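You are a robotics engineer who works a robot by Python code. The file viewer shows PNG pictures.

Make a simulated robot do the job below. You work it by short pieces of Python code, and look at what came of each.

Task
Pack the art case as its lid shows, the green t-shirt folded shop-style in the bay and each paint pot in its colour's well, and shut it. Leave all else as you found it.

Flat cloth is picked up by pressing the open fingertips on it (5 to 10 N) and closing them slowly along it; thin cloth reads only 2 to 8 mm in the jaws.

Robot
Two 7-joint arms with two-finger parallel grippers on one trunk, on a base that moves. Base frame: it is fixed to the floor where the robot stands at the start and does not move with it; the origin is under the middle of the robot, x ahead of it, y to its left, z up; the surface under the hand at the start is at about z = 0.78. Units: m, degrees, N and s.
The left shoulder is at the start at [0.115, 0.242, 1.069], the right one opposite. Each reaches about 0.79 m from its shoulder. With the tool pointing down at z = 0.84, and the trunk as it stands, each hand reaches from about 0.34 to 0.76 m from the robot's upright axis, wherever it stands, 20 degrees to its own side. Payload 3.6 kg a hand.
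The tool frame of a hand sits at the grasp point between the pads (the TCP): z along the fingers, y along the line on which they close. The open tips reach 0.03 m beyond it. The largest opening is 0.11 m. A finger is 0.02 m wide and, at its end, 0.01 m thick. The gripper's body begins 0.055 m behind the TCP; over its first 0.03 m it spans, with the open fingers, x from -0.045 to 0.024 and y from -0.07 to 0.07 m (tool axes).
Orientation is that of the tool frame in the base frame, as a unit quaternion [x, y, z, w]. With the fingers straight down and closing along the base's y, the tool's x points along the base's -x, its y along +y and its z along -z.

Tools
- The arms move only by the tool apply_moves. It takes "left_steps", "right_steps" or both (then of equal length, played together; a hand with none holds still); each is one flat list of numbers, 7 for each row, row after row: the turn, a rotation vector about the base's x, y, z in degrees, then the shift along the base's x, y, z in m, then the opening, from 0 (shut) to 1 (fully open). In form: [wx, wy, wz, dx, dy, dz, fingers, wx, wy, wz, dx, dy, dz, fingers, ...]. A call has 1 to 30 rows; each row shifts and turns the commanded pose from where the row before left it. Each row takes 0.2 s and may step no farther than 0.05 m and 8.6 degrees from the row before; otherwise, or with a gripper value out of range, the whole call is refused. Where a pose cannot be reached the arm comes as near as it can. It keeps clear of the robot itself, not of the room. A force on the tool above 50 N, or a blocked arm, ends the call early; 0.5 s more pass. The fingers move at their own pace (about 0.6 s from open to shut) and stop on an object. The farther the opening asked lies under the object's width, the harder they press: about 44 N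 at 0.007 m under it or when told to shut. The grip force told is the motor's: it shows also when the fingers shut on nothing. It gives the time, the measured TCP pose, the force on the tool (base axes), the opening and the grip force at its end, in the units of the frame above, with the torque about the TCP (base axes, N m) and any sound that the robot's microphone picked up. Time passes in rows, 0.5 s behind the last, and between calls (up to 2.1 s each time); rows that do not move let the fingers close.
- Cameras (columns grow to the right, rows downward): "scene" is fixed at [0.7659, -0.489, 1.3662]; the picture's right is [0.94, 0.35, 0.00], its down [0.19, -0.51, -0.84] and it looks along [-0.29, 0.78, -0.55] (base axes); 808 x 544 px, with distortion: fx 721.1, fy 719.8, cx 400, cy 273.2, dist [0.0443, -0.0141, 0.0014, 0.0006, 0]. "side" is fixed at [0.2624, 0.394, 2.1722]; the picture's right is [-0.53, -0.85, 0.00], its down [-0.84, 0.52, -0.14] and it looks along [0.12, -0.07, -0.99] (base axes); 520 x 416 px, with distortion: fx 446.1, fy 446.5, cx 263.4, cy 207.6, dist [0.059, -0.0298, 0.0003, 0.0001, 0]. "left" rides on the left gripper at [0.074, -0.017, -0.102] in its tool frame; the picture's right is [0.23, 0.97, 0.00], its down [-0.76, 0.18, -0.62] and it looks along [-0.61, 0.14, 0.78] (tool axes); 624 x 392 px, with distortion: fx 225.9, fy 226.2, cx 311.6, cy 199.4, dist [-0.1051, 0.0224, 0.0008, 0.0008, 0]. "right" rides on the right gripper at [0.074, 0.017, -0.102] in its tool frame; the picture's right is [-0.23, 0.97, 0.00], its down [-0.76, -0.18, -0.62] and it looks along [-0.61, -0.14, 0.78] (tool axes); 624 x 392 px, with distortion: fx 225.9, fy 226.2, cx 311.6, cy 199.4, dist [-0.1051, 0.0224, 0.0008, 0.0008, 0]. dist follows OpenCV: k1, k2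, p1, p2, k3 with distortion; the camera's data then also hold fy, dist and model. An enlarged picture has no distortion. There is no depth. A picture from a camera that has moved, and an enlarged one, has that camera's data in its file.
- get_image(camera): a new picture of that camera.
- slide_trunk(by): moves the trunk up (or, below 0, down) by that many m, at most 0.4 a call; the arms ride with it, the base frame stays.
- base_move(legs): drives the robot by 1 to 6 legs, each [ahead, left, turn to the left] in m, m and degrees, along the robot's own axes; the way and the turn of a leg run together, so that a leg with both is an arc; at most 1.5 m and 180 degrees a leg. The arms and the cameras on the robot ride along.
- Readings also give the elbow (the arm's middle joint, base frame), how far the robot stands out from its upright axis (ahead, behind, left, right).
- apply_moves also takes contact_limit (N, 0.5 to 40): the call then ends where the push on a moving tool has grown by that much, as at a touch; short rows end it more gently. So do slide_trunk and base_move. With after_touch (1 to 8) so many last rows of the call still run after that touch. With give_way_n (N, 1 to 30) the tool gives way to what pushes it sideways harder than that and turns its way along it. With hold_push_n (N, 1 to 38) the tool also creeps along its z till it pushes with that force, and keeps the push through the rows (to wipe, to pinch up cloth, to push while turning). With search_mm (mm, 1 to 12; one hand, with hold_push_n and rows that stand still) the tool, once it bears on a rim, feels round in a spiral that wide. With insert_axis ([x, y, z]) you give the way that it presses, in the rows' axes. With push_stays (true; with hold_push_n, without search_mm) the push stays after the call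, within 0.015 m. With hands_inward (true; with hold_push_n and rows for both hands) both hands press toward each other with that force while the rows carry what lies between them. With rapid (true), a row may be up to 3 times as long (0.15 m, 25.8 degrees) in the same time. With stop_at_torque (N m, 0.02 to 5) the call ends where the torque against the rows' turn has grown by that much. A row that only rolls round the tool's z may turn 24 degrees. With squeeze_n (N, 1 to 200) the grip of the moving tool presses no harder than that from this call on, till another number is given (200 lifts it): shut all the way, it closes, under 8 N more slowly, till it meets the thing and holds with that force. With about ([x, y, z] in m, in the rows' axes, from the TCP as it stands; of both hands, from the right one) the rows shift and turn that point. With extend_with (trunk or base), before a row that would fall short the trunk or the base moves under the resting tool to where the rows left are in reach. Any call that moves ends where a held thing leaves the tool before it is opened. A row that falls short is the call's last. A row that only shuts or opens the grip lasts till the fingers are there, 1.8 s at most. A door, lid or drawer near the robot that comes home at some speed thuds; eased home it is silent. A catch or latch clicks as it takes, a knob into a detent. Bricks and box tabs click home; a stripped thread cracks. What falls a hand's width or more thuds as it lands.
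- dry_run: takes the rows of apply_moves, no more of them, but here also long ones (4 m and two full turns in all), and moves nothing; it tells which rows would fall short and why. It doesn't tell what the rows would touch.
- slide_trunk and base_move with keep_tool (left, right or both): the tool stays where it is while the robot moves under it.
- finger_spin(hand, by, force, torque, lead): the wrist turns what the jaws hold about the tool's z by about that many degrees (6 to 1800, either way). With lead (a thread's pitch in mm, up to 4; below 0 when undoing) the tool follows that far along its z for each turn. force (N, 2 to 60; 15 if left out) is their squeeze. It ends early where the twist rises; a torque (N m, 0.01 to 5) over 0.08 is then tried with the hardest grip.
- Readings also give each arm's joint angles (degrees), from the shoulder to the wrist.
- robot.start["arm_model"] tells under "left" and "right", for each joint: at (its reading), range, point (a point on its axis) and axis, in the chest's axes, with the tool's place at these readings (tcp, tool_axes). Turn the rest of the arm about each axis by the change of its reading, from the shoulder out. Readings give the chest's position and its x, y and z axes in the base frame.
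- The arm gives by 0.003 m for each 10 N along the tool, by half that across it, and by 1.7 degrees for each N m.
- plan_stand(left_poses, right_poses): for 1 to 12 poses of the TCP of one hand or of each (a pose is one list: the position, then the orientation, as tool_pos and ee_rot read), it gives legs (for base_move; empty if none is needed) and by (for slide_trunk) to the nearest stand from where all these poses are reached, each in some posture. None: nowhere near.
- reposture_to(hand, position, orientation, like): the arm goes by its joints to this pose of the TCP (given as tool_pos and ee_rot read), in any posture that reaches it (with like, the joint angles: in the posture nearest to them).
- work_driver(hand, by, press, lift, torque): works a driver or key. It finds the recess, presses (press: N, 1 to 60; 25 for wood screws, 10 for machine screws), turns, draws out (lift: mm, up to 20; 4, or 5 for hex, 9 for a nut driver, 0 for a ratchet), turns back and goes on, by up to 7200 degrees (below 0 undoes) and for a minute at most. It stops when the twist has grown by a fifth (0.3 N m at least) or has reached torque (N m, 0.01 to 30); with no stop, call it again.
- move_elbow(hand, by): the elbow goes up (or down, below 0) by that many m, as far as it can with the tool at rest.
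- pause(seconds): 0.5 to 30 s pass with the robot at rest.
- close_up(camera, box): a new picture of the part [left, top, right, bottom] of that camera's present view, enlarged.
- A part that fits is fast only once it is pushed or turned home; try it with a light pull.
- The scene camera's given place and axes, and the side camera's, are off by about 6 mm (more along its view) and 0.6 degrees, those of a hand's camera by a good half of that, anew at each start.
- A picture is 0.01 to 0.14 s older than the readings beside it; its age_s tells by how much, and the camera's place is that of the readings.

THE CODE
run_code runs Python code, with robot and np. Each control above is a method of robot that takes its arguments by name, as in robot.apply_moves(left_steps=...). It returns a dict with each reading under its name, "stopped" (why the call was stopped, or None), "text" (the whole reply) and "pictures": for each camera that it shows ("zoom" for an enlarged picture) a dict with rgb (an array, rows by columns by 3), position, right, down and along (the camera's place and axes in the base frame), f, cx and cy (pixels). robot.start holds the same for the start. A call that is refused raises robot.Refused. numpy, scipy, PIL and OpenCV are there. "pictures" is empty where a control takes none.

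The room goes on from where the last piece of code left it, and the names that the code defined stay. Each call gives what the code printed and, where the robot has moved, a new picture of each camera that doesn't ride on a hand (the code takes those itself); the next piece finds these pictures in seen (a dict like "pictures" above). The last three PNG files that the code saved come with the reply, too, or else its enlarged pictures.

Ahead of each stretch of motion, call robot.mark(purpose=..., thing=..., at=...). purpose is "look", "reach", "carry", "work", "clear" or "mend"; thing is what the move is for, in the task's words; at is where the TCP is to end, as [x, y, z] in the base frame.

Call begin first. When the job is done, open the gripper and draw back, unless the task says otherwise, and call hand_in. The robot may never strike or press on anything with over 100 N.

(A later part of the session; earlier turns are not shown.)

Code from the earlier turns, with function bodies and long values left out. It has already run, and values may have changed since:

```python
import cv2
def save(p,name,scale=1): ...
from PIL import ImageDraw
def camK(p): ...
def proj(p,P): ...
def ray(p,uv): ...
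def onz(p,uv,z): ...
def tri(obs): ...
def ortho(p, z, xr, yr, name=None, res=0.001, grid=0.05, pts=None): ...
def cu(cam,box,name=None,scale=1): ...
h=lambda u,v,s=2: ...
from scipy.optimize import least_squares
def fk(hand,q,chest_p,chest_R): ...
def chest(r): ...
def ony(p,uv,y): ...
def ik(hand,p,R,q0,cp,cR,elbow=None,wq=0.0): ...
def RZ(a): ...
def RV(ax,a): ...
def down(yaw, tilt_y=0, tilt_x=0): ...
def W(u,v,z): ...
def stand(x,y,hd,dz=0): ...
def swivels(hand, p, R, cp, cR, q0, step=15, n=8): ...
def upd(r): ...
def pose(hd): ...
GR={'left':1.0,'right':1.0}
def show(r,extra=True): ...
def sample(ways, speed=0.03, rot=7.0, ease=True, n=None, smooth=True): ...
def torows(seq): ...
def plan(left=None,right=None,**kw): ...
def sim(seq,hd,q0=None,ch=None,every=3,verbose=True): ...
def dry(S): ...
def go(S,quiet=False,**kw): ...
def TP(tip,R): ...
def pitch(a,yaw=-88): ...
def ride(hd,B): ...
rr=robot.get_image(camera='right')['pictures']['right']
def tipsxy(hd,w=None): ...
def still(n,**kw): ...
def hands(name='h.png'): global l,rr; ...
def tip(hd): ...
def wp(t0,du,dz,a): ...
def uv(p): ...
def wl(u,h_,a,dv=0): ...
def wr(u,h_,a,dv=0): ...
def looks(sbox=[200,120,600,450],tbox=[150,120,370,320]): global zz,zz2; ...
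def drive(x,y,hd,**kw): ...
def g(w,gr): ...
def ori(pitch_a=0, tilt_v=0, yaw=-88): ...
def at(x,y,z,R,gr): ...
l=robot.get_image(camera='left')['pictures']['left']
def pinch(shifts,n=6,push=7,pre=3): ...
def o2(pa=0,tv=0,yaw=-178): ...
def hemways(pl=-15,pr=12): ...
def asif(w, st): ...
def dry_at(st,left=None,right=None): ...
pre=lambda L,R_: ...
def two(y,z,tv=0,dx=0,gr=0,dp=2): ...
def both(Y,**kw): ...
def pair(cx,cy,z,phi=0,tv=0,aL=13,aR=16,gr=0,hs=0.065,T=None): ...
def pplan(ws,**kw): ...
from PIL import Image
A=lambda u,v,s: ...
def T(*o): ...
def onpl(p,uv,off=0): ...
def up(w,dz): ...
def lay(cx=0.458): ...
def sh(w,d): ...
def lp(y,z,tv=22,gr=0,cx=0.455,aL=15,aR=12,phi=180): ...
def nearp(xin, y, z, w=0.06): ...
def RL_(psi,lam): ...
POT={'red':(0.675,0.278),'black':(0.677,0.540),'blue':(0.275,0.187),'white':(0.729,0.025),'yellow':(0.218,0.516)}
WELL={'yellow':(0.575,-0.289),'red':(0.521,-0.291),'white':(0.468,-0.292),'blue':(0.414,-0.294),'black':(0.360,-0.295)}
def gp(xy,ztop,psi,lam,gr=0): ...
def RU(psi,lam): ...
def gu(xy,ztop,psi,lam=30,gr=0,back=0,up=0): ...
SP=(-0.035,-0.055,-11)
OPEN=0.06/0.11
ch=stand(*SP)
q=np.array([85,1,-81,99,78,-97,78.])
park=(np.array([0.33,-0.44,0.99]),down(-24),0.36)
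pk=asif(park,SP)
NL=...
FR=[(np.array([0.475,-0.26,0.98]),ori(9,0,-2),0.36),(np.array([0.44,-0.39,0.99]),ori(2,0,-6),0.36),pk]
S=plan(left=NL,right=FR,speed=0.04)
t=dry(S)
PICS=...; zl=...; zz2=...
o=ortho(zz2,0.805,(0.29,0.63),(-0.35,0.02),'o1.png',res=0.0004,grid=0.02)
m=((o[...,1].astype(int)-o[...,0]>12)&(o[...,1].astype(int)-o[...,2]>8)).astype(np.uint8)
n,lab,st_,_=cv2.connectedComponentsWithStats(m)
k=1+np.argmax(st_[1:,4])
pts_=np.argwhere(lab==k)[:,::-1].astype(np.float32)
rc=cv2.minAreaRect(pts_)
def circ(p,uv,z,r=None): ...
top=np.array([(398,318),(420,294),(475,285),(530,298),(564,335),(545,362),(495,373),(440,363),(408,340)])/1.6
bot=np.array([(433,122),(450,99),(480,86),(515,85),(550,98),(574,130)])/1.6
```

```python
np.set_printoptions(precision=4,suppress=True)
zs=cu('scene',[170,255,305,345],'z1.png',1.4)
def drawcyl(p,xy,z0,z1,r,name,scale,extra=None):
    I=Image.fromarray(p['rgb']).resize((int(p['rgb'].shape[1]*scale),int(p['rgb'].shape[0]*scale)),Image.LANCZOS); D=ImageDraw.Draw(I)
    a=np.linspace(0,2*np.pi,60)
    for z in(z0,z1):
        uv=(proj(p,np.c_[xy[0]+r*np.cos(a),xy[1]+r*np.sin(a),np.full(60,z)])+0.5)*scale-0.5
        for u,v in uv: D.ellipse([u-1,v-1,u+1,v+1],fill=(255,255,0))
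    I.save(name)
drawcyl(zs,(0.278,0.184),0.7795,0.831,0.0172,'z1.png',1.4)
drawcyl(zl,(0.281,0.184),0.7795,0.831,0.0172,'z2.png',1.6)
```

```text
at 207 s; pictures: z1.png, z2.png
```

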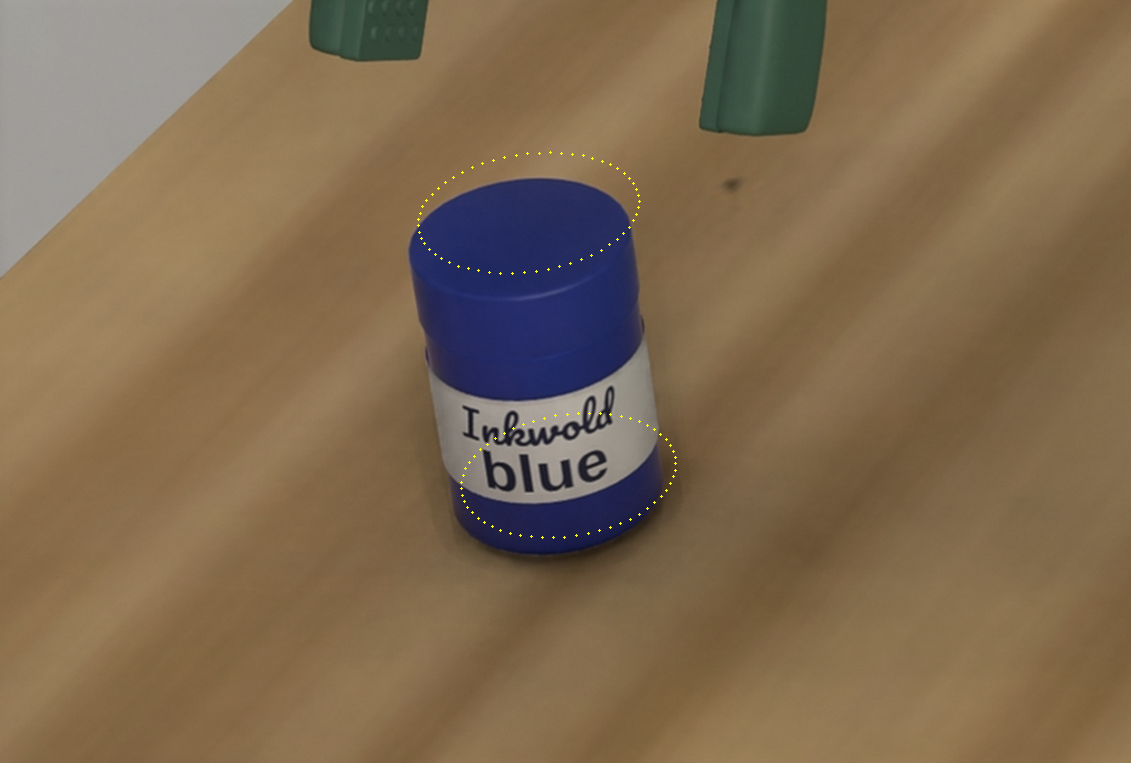

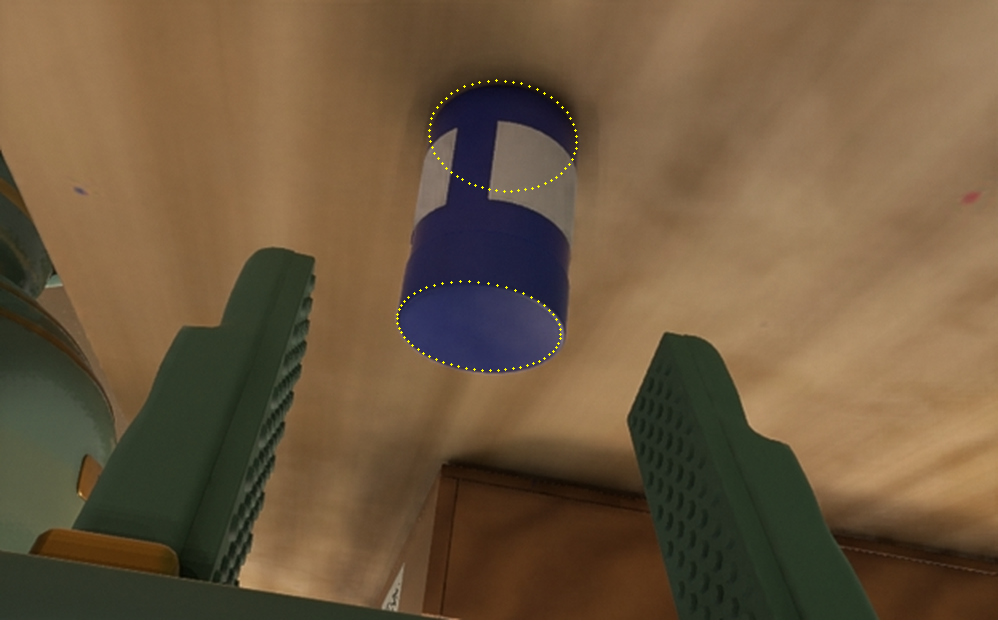

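```python
ZG=0.8265   # gives fingertips 17 mm under the pot's top
def grab(xy,psi,name,lam=30):
    G=gu(xy,ZG,psi,lam,gr=OPEN)
    S=plan(left=[G],speed=0.015)
    robot.mark(purpose='reach',thing=name+' paint pot',at=[float(x) for x in G[0]])
    S['left']+=[(G[0],G[1],0.0),(G[0],G[1],0.0)]
    r=go(S,squeeze_n=20)
    return r
r=grab((0.278,0.1825),-88,'blue')
hands(); zl=cu('left',[220,80,420,240],'z1.png',1.6); zs=cu('scene',[170,235,305,345],'z2.png',1.4)
GP=pose('left'); print(GP[0],tip('left'))
```

```text
t 209.9 stopped: None
  left [0.2784, 0.1969, 0.8384] F [-0.8, 0.3, 1.0] w 0.0333 g 17.0 el [0.0244, 0.3864, 1.1203] q [48.1, 103.4, -54.4, 130.4, 134.7, -65.2, -58.7]
  right [0.4275, -0.4441, 0.9892] F [-0.1, -0.1, -0.3] w 0.0393 g 0.1 el [0.2484, -0.6699, 1.1476] q [142.4, 68.0, -110.5, 122.1, -110.1, 116.4, -153.5]
  base [-0.0292, -0.1716, 4.9] out [0.486, 0.326, 0.62, 0.591] chest [0.0678, -0.1633, 1.0742]
  | left joints allow a turn about the tool's z of: [120.0, -270.0]
[0.2784 0.1969 0.8384] [0.279  0.1819 0.8124]
at 210 s; pictures: scene, side, h.png, z1.png, z2.png
```

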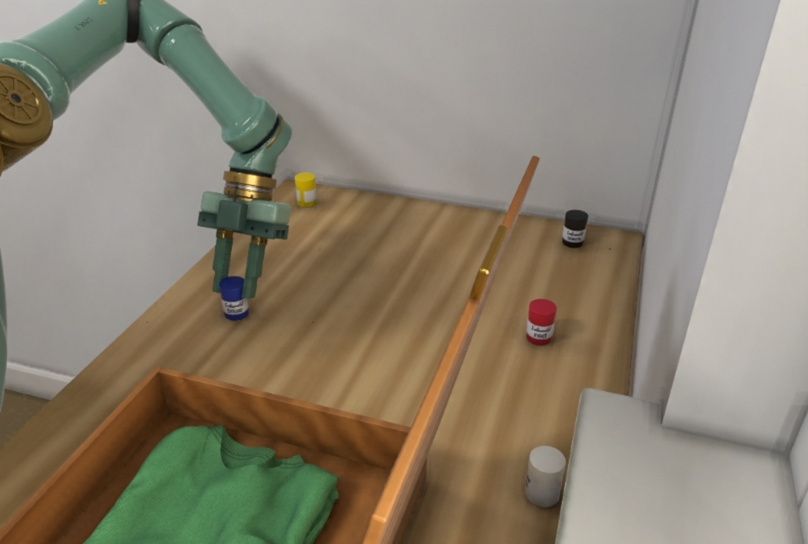

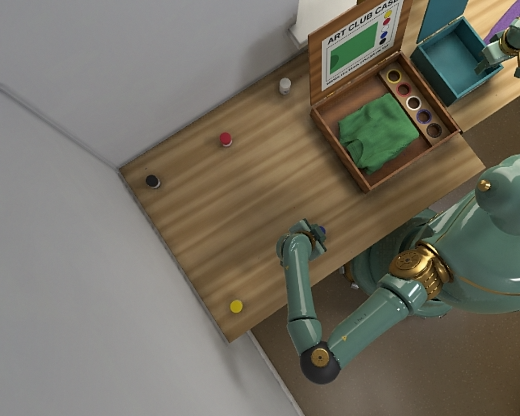

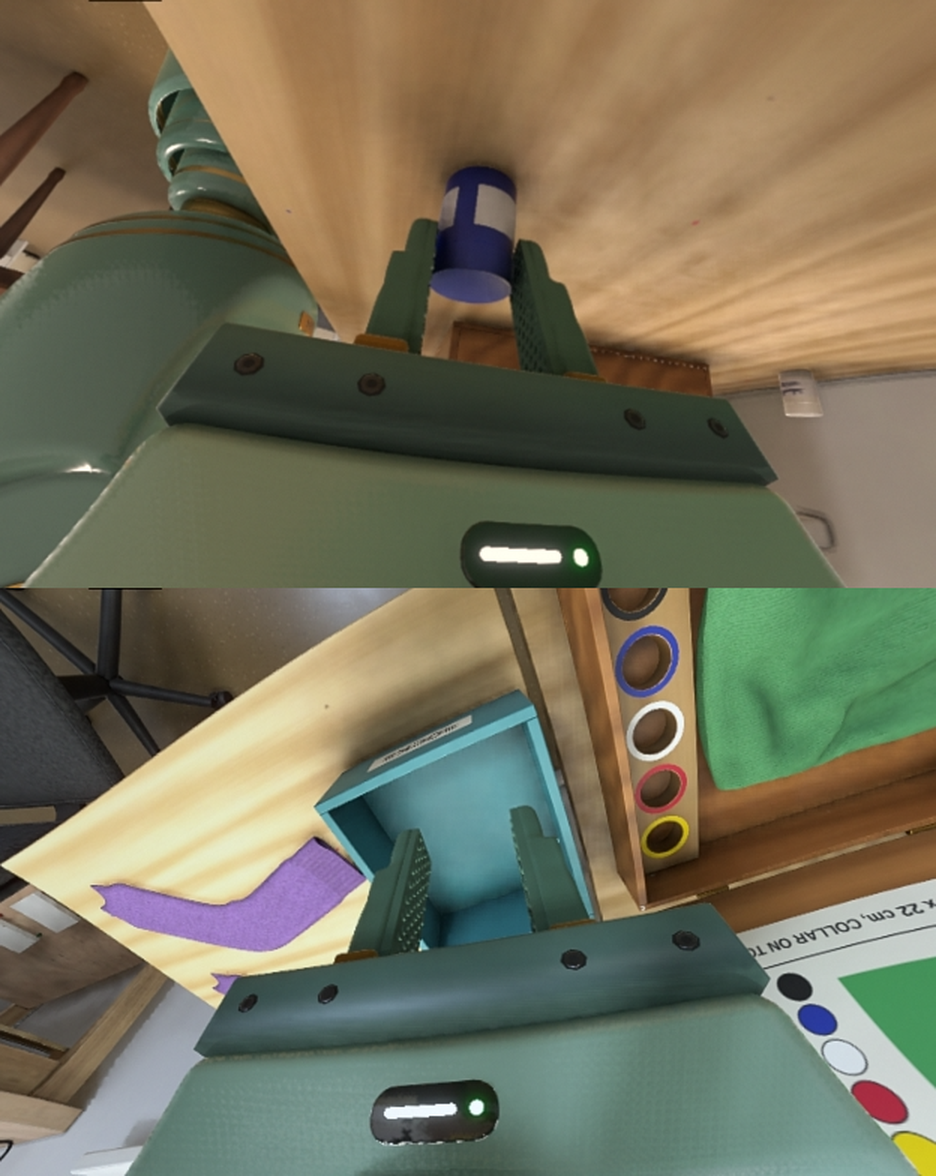

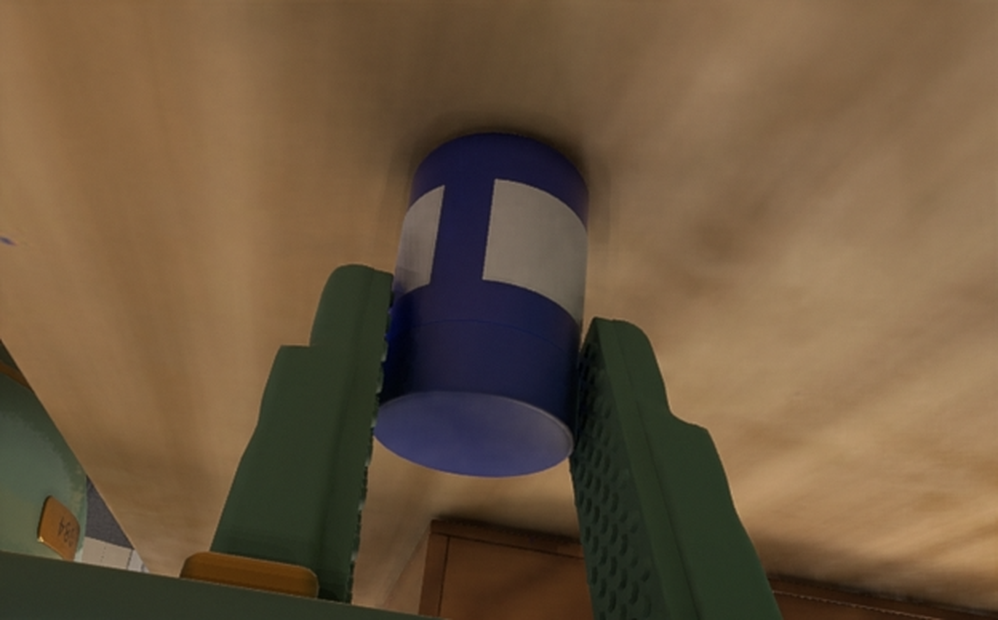

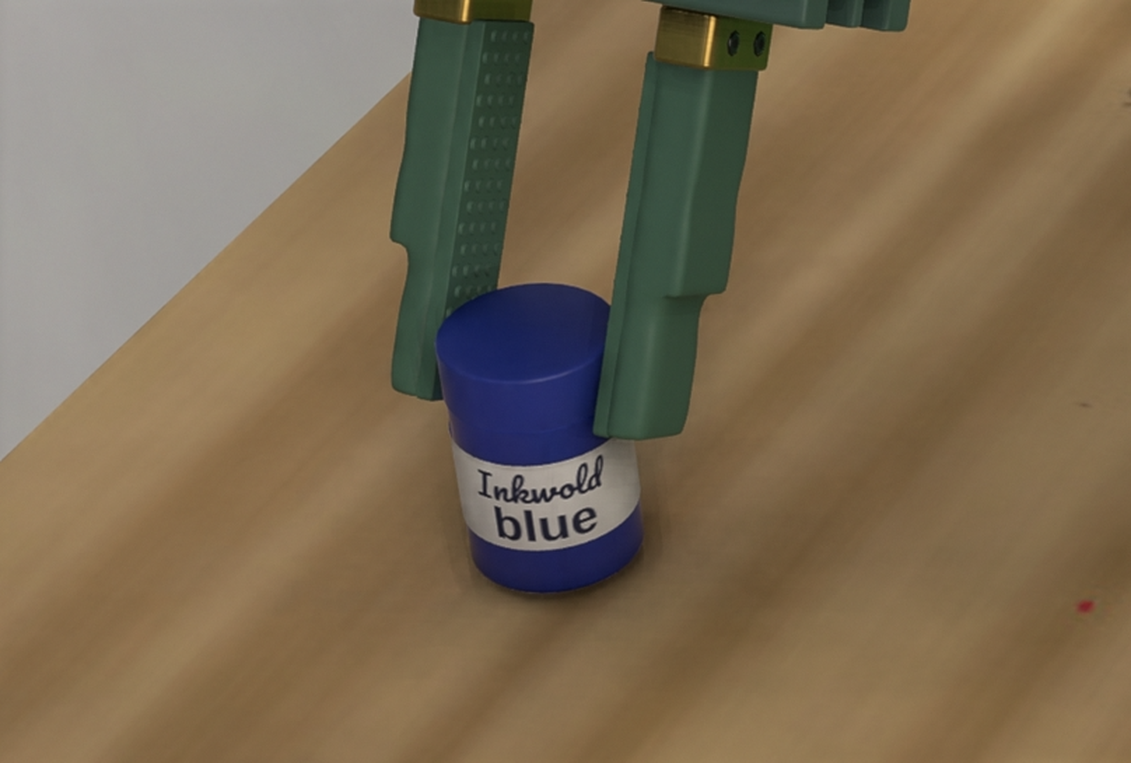

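```python
def potfit(zl,top,bot,s=1.6):
    a=circ(zl,np.array(top)/s,0.8295,None); b=circ(zl,np.array(bot)/s,0.7795,0.017); return a,b
print(potfit(zl,[(375,425),(400,400),(455,390),(520,402),(572,440),(550,466),(490,476),(425,467),(385,445)],[(414,178),(435,149),(470,134),(510,133),(550,148),(584,182)]))
WELL={'yellow':(0.576,-0.291),'red':(0.522,-0.293),'white':(0.469,-0.294),'blue':(0.415,-0.296),'black':(0.361,-0.298)}
ZH=ZG+(0.81-0.7795)+0.012
Hv=gu(WELL['blue'],ZH,-55)
NL=[gu((0.29,0.175),0.875,-86),gu((0.345,0.07),0.92,-78),gu((0.39,-0.08),0.925,-67),gu((0.412,-0.26),0.905,-57),Hv]
S=plan(left=NL,speed=0.04)
t=dry(S); print(len(S['left']),t)
a=sim(S['left'],'left',every=3)
if t.startswith('every'):
    robot.mark(purpose='carry',thing='blue paint pot',at=[float(x) for x in Hv[0]])
    r=go(S)
    hands(); PICS+=[l,rr]; zl=cu('left',[220,60,420,220],'z1.png',1.6); zr=cu('right',[370,0,510,130],'z2.png',1.6)
```

```text
((array([0.2822, 0.1786, 0.0176]), 0.0008), (array([0.2811, 0.182 ]), 0.0002))
18 every row is in reach
   l 0 [0.2806 0.1961 0.8533] [ 49. 104. -52. 131. 137. -67. -57.] err 0.000 el [0.024  0.3846 1.1245] wr [0.2763 0.2909 1.0179]
   l 3 [0.3152 0.1442 0.9177] [ 53.  93. -36. 135. 138. -81. -26.] err 0.000 el [0.0565 0.3918 1.085 ] wr [0.3018 0.2382 1.0823]
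   l 6 [0.3588 0.0357 0.9346] [ 73.  63. -46. 137. 125. -97.  20.] err 0.000 el [0.19   0.3579 0.999 ] wr [0.3333 0.1271 1.0992]
   l 9 [ 0.386  -0.0748  0.937 ] [  84.   38.  -60.  133.  111. -102.   49.] err 0.000 el [0.2972 0.274  0.9885] wr [0.3483 0.0124 1.1015]
   l 12 [ 0.3999 -0.1912  0.9285] [  89.   16.  -70.  122.  100. -104.   67.] err 0.000 el [0.3575 0.1627 0.9922] wr [ 0.353  -0.1086  1.093 ]
   l 15 [ 0.407  -0.2767  0.8924] [  87.    1.  -76.  108.   88. -103.   72.] err 0.000 el [0.3646 0.0791 0.9753] wr [ 0.3532 -0.1984  1.057 ]
   l 16 [ 0.4075 -0.2854  0.881 ] [  85.   -1.  -78.  106.   85. -102.   72.] err 0.000 el [0.3621 0.0713 0.9682] wr [ 0.353  -0.2076  1.0455]
t 214.4 stopped: None
  left [0.4054, -0.2858, 0.8789] F [0.0, 0.0, -0.9] w 0.0333 g 16.8 el [0.359, 0.0664, 0.9579] q [82.6, -1.6, -75.6, 106.6, 85.0, -105.3, 71.8]
  right [0.4279, -0.4438, 0.9879] F [0.2, -0.4, 0.3] w 0.0393 g 0.0 el [0.2505, -0.6712, 1.1447] q [142.3, 68.1, -110.6, 122.2, -110.1, 116.3, -153.4]
  base [-0.0292, -0.1717, 4.9] out [0.486, 0.326, 0.298, 0.592] chest [0.068, -0.1635, 1.0744]
  | left joints allow a turn about the tool's z of: [240.0, -100.0]
at 214 s; pictures: scene, side, h.png, z1.png, z2.png
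```

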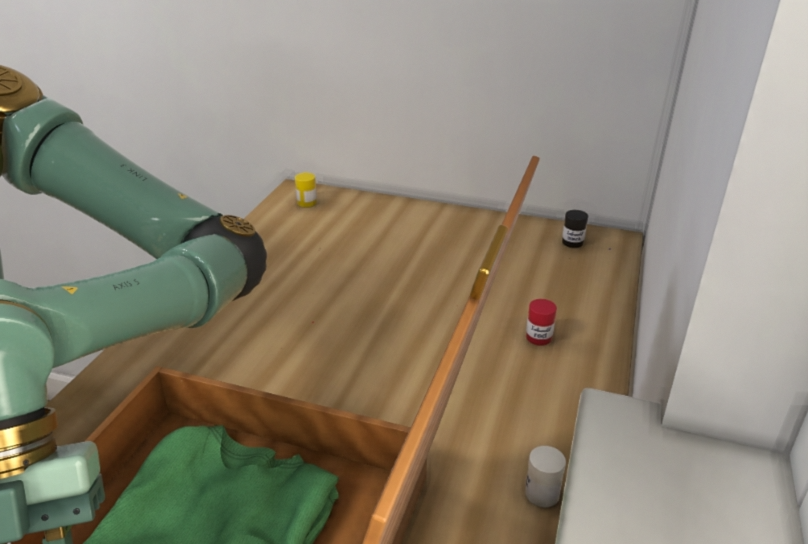

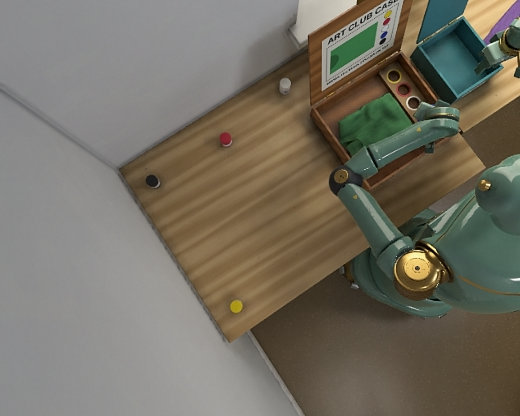

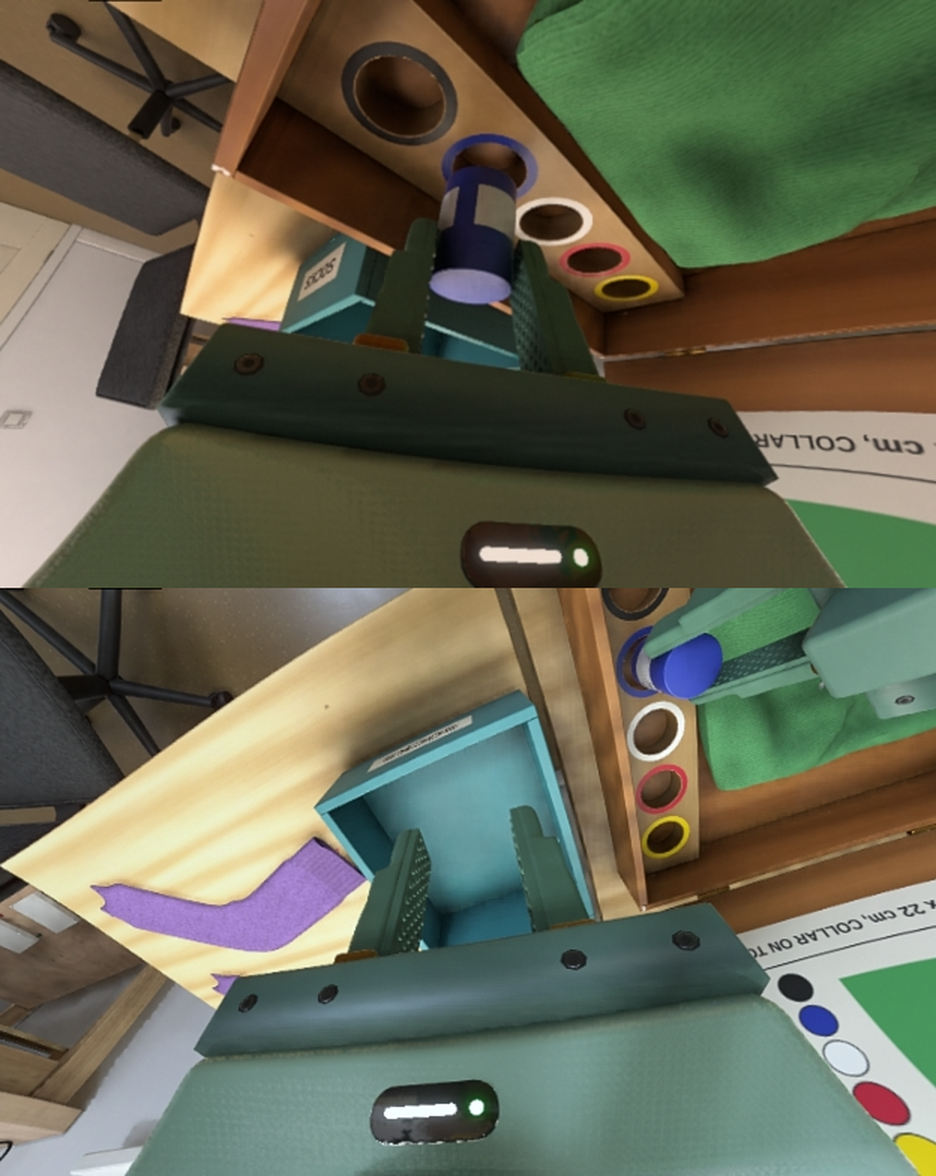

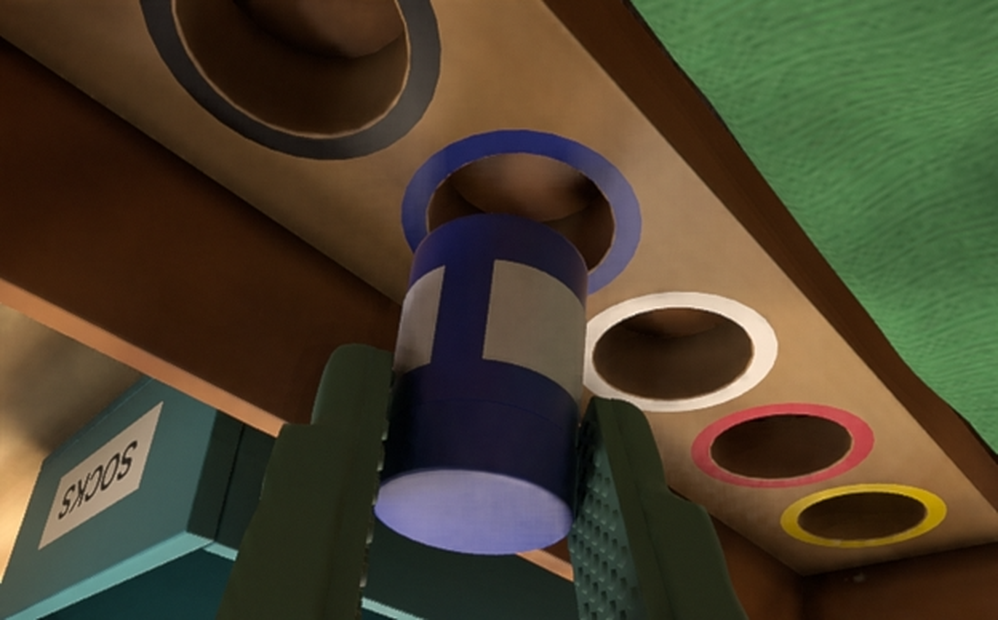

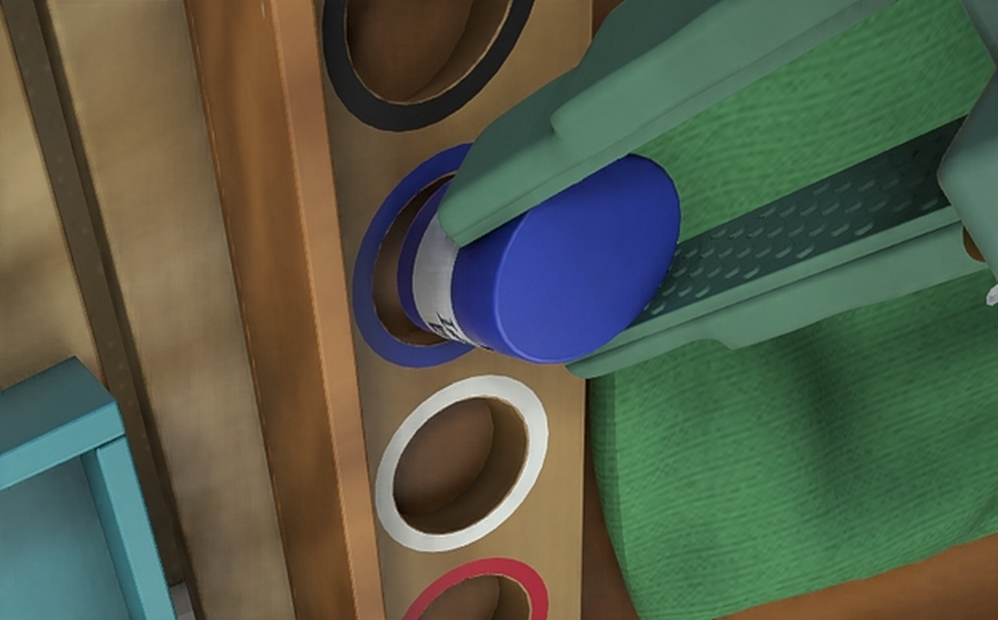

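```python
zb=tip('left')[2]-(0.8124-0.7795); print('pot bottom z',zb,tip('left'))
Lbot=np.array([(414,258),(435,229),(470,215),(510,214),(550,229),(584,262)])/1.6
Lring=np.array([(402,212),(420,167),(460,138),(510,129),(565,139),(615,170),(640,215),(630,262),(598,290),(410,245)])/1.6
Rbot=np.array([(425,208),(407,238),(398,275),(402,308),(418,328)])/1.6
Rtop=np.array([(494,300),(505,250),(530,210),(640,155),(672,178),(680,220),(664,280),(630,325),(590,355),(545,361),(508,343)])/1.6
Rring=np.array([(468,143),(425,163),(385,202),(360,250),(352,295),(362,338),(388,362),(425,367),(465,352)])/1.6
pl_=circ(zl,Lbot,zb,0.017)[0]; pr_=circ(zr,Rbot,zb,0.017)[0]
print('pot L',pl_,'pot R',pr_,'R top',circ(zr,Rtop,zb+0.05))
for z in(0.806,0.808,0.81,0.812):
    a=circ(zl,Lring,z)[0]; b=circ(zr,Rring,z)[0]
    print(z,'L',a,a[:2]-pl_,'R',b,b[:2]-pr_,b[:2]-circ(zr,Rtop,zb+0.05)[0][:2])
Lw_=np.array([(594,355),(620,320),(680,307),(735,322),(754,352),(725,387),(665,399),(612,385)])/1.6
print('white inner',circ(zl,Lw_,0.81))
```

```text
pot bottom z 0.8199956125572052 [ 0.4139 -0.2981  0.8529]
pot L [ 0.4177 -0.2959] pot R [ 0.4165 -0.2985] R top (array([ 0.4155, -0.2986,  0.0172]), 0.0004)
0.806 L [ 0.421  -0.2949  0.0245] [0.0033 0.001 ] R [ 0.419  -0.298   0.0236] [0.0025 0.0005] [0.0035 0.0006]
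0.808 L [ 0.4195 -0.2934  0.0241] [0.0018 0.0025] R [ 0.4186 -0.2989  0.0235] [ 0.0021 -0.0004] [ 0.0031 -0.0003]
0.81 L [ 0.418  -0.2918  0.0238] [0.0003 0.0041] R [ 0.4181 -0.2997  0.0233] [ 0.0016 -0.0012] [ 0.0026 -0.0011]
0.812 L [ 0.4165 -0.2903  0.0234] [-0.0012  0.0056] R [ 0.4177 -0.3005  0.0231] [ 0.0012 -0.002 ] [ 0.0022 -0.0019]
white inner (array([ 0.4715, -0.2896,  0.0185]), 0.0003)
at 214 s; pictures: none, as the robot has not moved
```

```python
def lower(dxy,name,zb,dz_free=0.008):
    p,R=pose('left')
    rows=[0,0,0,float(dxy[0])*0.6,float(dxy[1])*0.6,-dz_free*0.4,0, 0,0,0,float(dxy[0])*0.4,float(dxy[1])*0.4,-dz_free*0.6,0]
    rest=zb-dz_free-0.783; n=int(np.ceil(rest/0.005))
    rows+=[0,0,0,0,0,-rest/n,0]*n
    robot.mark(purpose='carry',thing=name+' paint pot',at=[float(p[0]+dxy[0]),float(p[1]+dxy[1]),float(p[2]-(zb-0.7875))])
    r=upd(robot.apply_moves(left_steps=rows,contact_limit=4)); show(r)
    print('pot bottom z',zb+(pose('left')[0][2]-p[2]),'tip',tip('left'))
    return r
r=lower((0.003,0.0006),'blue',zb)
hands(); zl=cu('left',[220,60,420,220],'z1.png',1.6); zr=cu('right',[370,0,510,130],'z2.png',1.6)
```

```text
t 216.8 stopped: stopped in row 8 (left hand): the force on the tool changed by as much as was asked; the commanded pose now lies on the row's line, as far along as the tool got
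  left [0.4085, -0.2837, 0.8462] F [0.7, 0.1, -0.3] w 0.0333 g 17.4 el [0.3499, 0.0728, 0.9317] q [78.7, -0.4, -77.5, 105.5, 79.5, -101.6, 68.1]
  right [0.4278, -0.4437, 0.9881] F [0.3, 0.3, 0.1] w 0.0393 g 0.0 el [0.2493, -0.6713, 1.146] q [142.3, 68.1, -110.6, 122.2, -110.1, 116.3, -153.4]
  base [-0.0291, -0.1716, 4.9] out [0.486, 0.326, 0.299, 0.592] chest [0.0678, -0.1634, 1.0744]
  | left joints allow a turn about the tool's z of: [240.0, -110.0]
  | stopped in row 8 (left hand): the force on the tool changed by as much as was asked; the commanded pose now lies on the row's line, as far along as the tool got
pot bottom z 0.7872956125572051 tip [ 0.417  -0.296   0.8202]
at 217 s; pictures: scene, side, h.png, z1.png, z2.png
```

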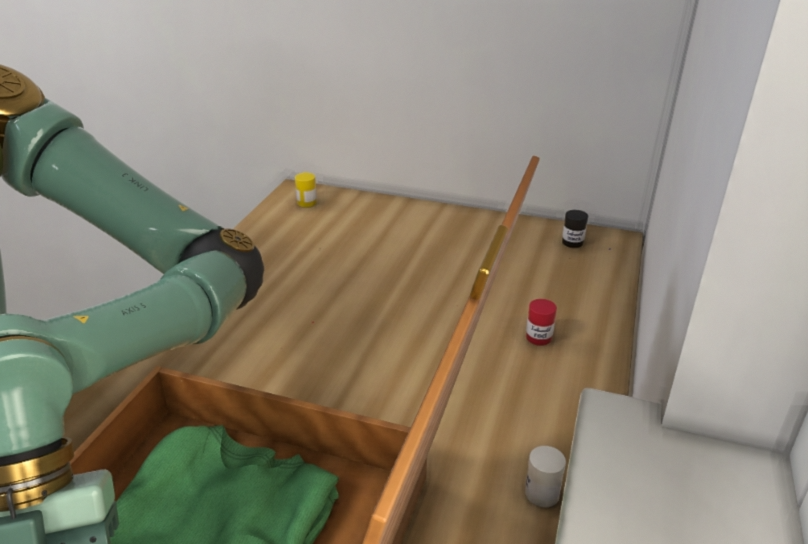

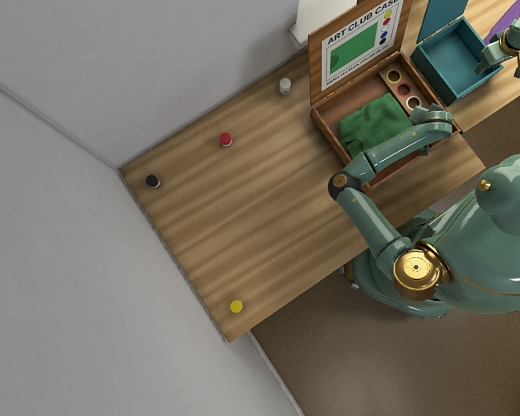

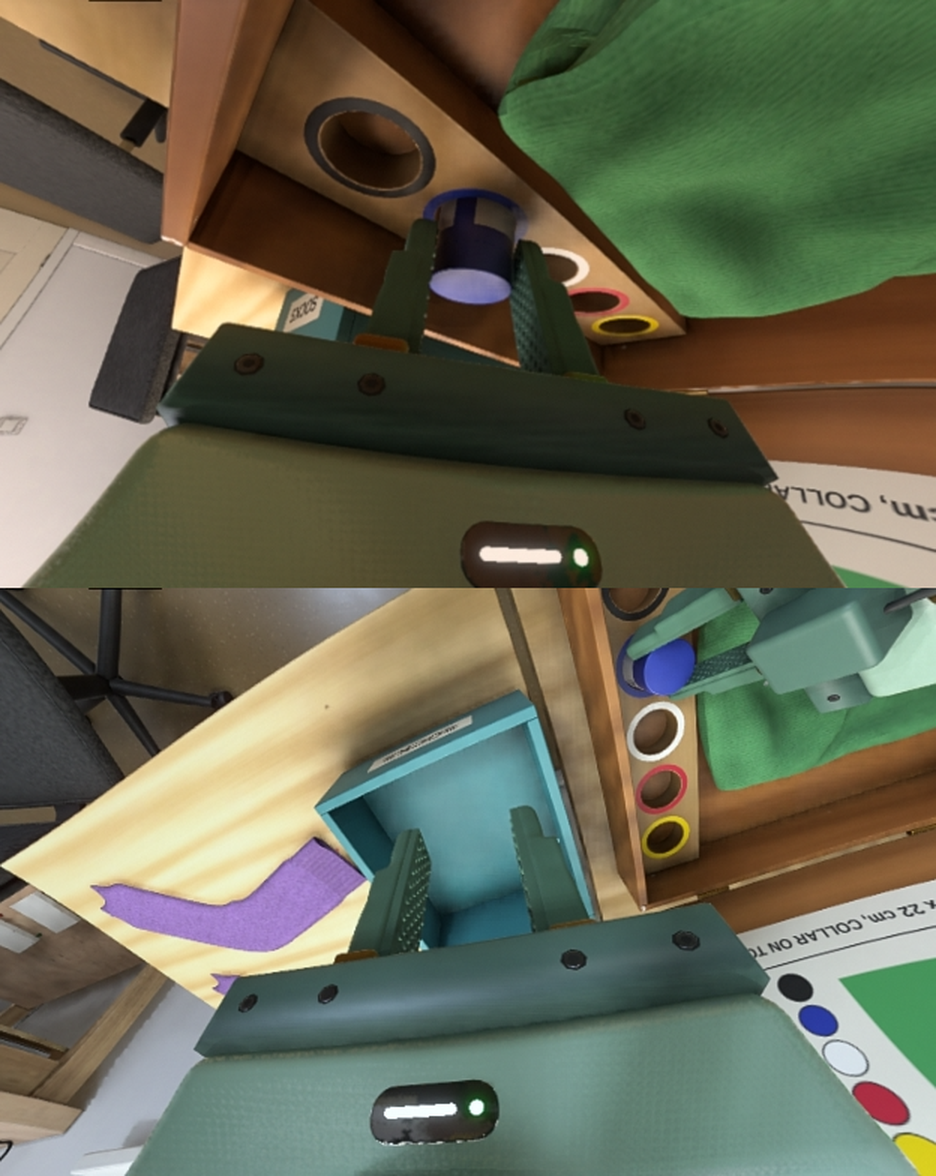

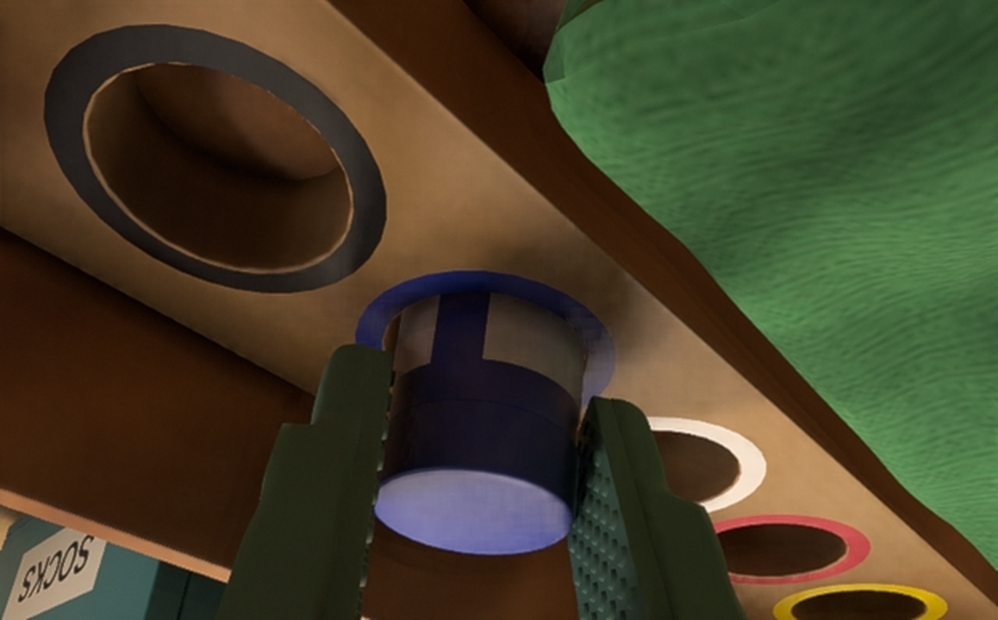

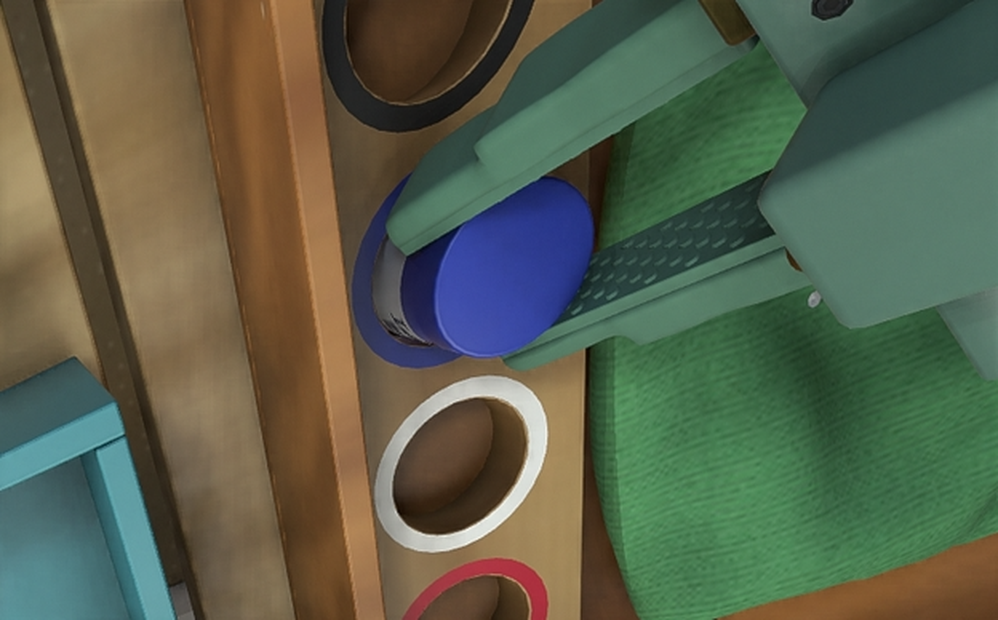

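```python
WELL={'yellow':(0.5775,-0.290),'red':(0.524,-0.2918),'white':(0.4705,-0.2936),'blue':(0.417,-0.2953),'black':(0.3635,-0.297)}
ZH=ZG+(0.806-0.7795)+0.012
REL=0.044/0.11
def release_then(ways,speed=0.042,first=0.035):
    p,R=pose('left')
    w=[(p-R[:,2]*0.01+[0,0,first],R,REL)]+ways
    S=sample({'left':[(p,R,REL)]+w},speed=speed)
    S['left']=[(p,R,0),(p,R,REL)]+S['left'][1:]
    return S
NL=[gu((0.425,-0.15),0.925,-42,gr=OPEN),gu((0.445,0.10),0.92,-15,gr=OPEN),gu((0.385,0.32),0.905,12,gr=OPEN),gu((0.26,0.455),0.89,27,gr=OPEN),gu(POT['yellow'],ZG,30,gr=OPEN,back=0.04)]
S=release_then(NL)
t=dry(S); print(len(S['left']),t)
a=sim(S['left'],'left',every=3); print('max el y',max(x[2][3][1] for x in a))
```

```text
26 every row is in reach
   l 0 [ 0.4085 -0.2837  0.8462] [  78.   -0.  -78.  106.   79. -101.   68.] err 0.000 el [0.3478 0.0729 0.9334] wr [ 0.3544 -0.2059  1.0109]
   l 3 [ 0.407  -0.2575  0.9105] [  88.    2.  -74.  112.   91. -108.   79.] err 0.000 el [0.3663 0.0901 0.9819] wr [ 0.3479 -0.1833  1.0752]
   l 6 [ 0.4168 -0.1214  0.9369] [  91.   26.  -69.  129.  100. -111.   88.] err 0.000 el [0.3419 0.2132 1.0077] wr [ 0.3438 -0.0607  1.1015]
   l 9 [0.4279 0.004  0.9349] [  87.   48.  -63.  136.  102. -108.   86.] err 0.000 el [0.2679 0.311  1.0112] wr [0.3425 0.0455 1.0994]
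   l 12 [0.4313 0.1287 0.931 ] [ 81.  69. -56. 135. 100. -99.  76.] err 0.000 el [0.1676 0.3724 1.0291] wr [0.3383 0.1483 1.0955]
   l 15 [0.4    0.2531 0.9226] [ 76.  93. -57. 133.  97. -81.  66.] err 0.000 el [0.0543 0.3919 1.0787] wr [0.3052 0.2476 1.0872]
   l 18 [0.3437 0.3595 0.9135] [ 77. 111. -67. 128.  95. -65.  55.] err 0.000 el [-0.0309  0.3726  1.1209] wr [0.2526 0.3326 1.078 ]
   l 21 [0.2504 0.4473 0.9024] [ 82. 127. -80. 122.  99. -54.  38.] err 0.000 el [-0.105   0.3321  1.14  ] wr [0.1656 0.4044 1.0669]
   l 24 [0.1894 0.4995 0.8731] [ 87. 132. -91. 114. 103. -49.  22.] err 0.000 el [-0.1319  0.3153  1.1268] wr [0.1072 0.452  1.0377]
max el y 0.3919398427457881
at 217 s; pictures: scene, side
```

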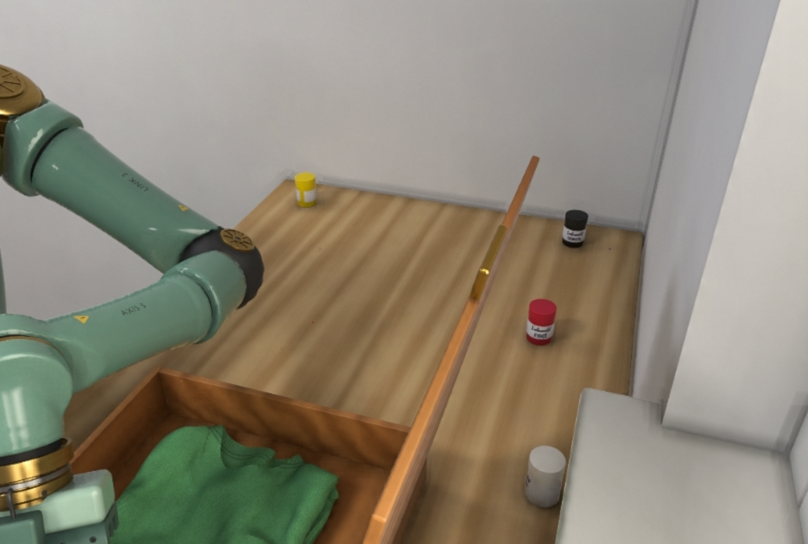

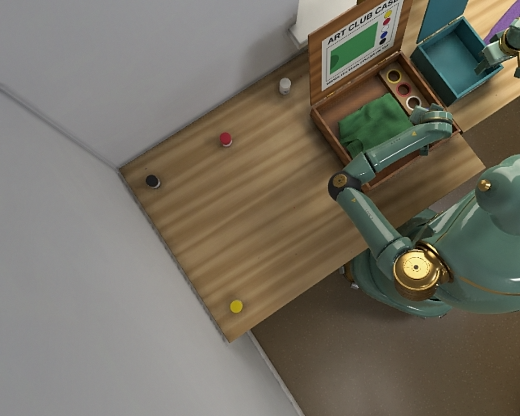

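```python
def letgo(name):
    p,R=pose('left')
    robot.mark(purpose='clear',thing=name+' paint pot',at=[float(x) for x in p])
    r=upd(robot.apply_moves(left_steps=[0,0,0,0,0,0,REL])); GR['left']=REL
    print('opened',r['left_gripper_width'],r['stopped'])
def travel(ways,name,at_,speed=0.042,first=0.035):
    p,R=pose('left')
    S=plan(left=[(p-R[:,2]*0.01+[0,0,first],R,REL)]+ways,speed=speed)
    robot.mark(purpose='reach',thing=name+' paint pot',at=[float(x) for x in at_])
    return go(S)
letgo('blue')
NL=[gu((0.42,-0.15),0.925,-42,gr=OPEN),gu((0.43,0.10),0.92,-15,gr=OPEN),gu((0.37,0.32),0.905,12,gr=OPEN),gu((0.255,0.455),0.89,27,gr=OPEN),gu(POT['yellow'],ZG,30,gr=OPEN,back=0.04)]
r=travel(NL,'yellow',gu(POT['yellow'],ZG,30)[0])
hands(); zl=cu('left',[220,80,420,240],'z1.png',1.6)
```

```text
opened 0.0445 None
Traceback (most recent call last):
  File "code109", line 14, in <module>
    r=travel(NL,'yellow',gu(POT['yellow'],ZG,30)[0])
  File "code109", line 11, in travel
    return go(S)
  File "code11", line 65, in go
    assert np.linalg.norm(x[:,3:6],axis=1).max()<=0.05 and np.linalg.norm(x[:,:3],axis=1).max()<=8.6,(hd,np.linalg.norm(x[:,3:6],axis=1).max(),np.linalg.norm(x[:,:3],axis=1).max())
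           ^^^^^^^^^^^^^^^^^^^^^^^^^^^^^^^^^^^^^^^^^^^^^^^^^^^^^^^^^^^^^^^^^^^^^^^^^^^^^^^^^^^^^^^^^
AssertionError: ('left', np.float64(0.050259065365980196), np.float64(5.002244249599972))
at 217 s; pictures: scene, side
```

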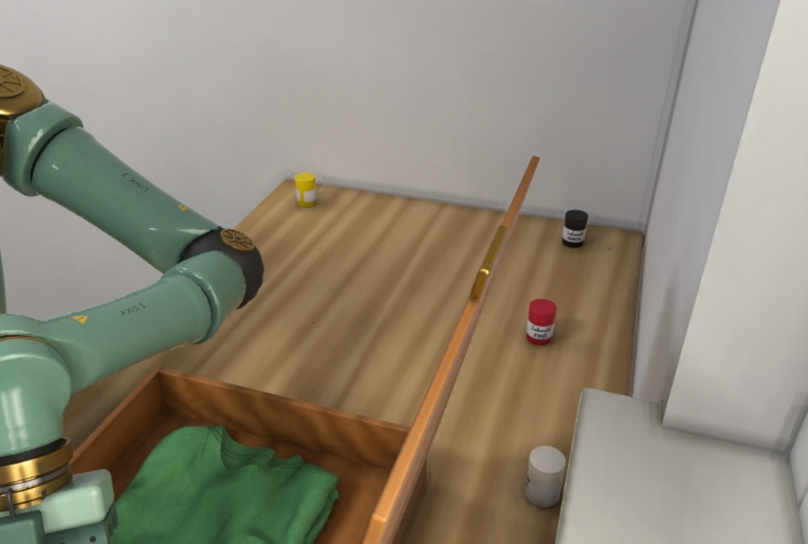

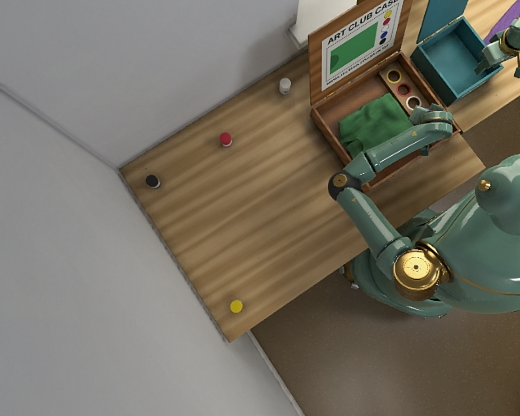

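```python
def fit(left,speed=0.042,**kw):
    while True:
        S=plan(left=left,speed=speed,**kw); x=torows(S['left'])
        if np.linalg.norm(x[:,3:6],axis=1).max()<=0.049 and np.linalg.norm(x[:,:3],axis=1).max()<=8.4: return S
        speed*=0.96; kw['rot']=kw.get('rot',7)*0.97
def travel(ways,name,at_,speed=0.042,first=0.035):
    p,R=pose('left')
    S=fit([(p-R[:,2]*0.01+[0,0,first],R,REL)]+ways,speed)
    robot.mark(purpose='reach',thing=name+' paint pot',at=[float(x) for x in at_])
    return go(S)
r=travel(NL,'yellow',gu(POT['yellow'],ZG,30)[0])
hands(); zl=cu('left',[220,80,420,240],'z1.png',1.6)
```

```text
t 223.0 stopped: None
  left [0.1904, 0.4985, 0.8739] F [-0.3, -0.2, -0.6] w 0.06 g 0.0 el [-0.1255, 0.3141, 1.1444] q [81.5, 131.8, -89.8, 114.2, 104.1, -43.5, 20.4]
  right [0.4277, -0.4436, 0.9881] F [0.1, 0.5, 0.0] w 0.0393 g 0.0 el [0.2483, -0.6696, 1.1495] q [142.3, 68.1, -110.6, 122.3, -110.1, 116.3, -153.4]
  base [-0.0292, -0.1716, 4.9] out [0.486, 0.326, 0.697, 0.592] chest [0.0678, -0.1633, 1.0744]
  | left joints allow a turn about the tool's z of: [200.0, -210.0]
at 223 s; pictures: scene, side, h.png, z1.png
```

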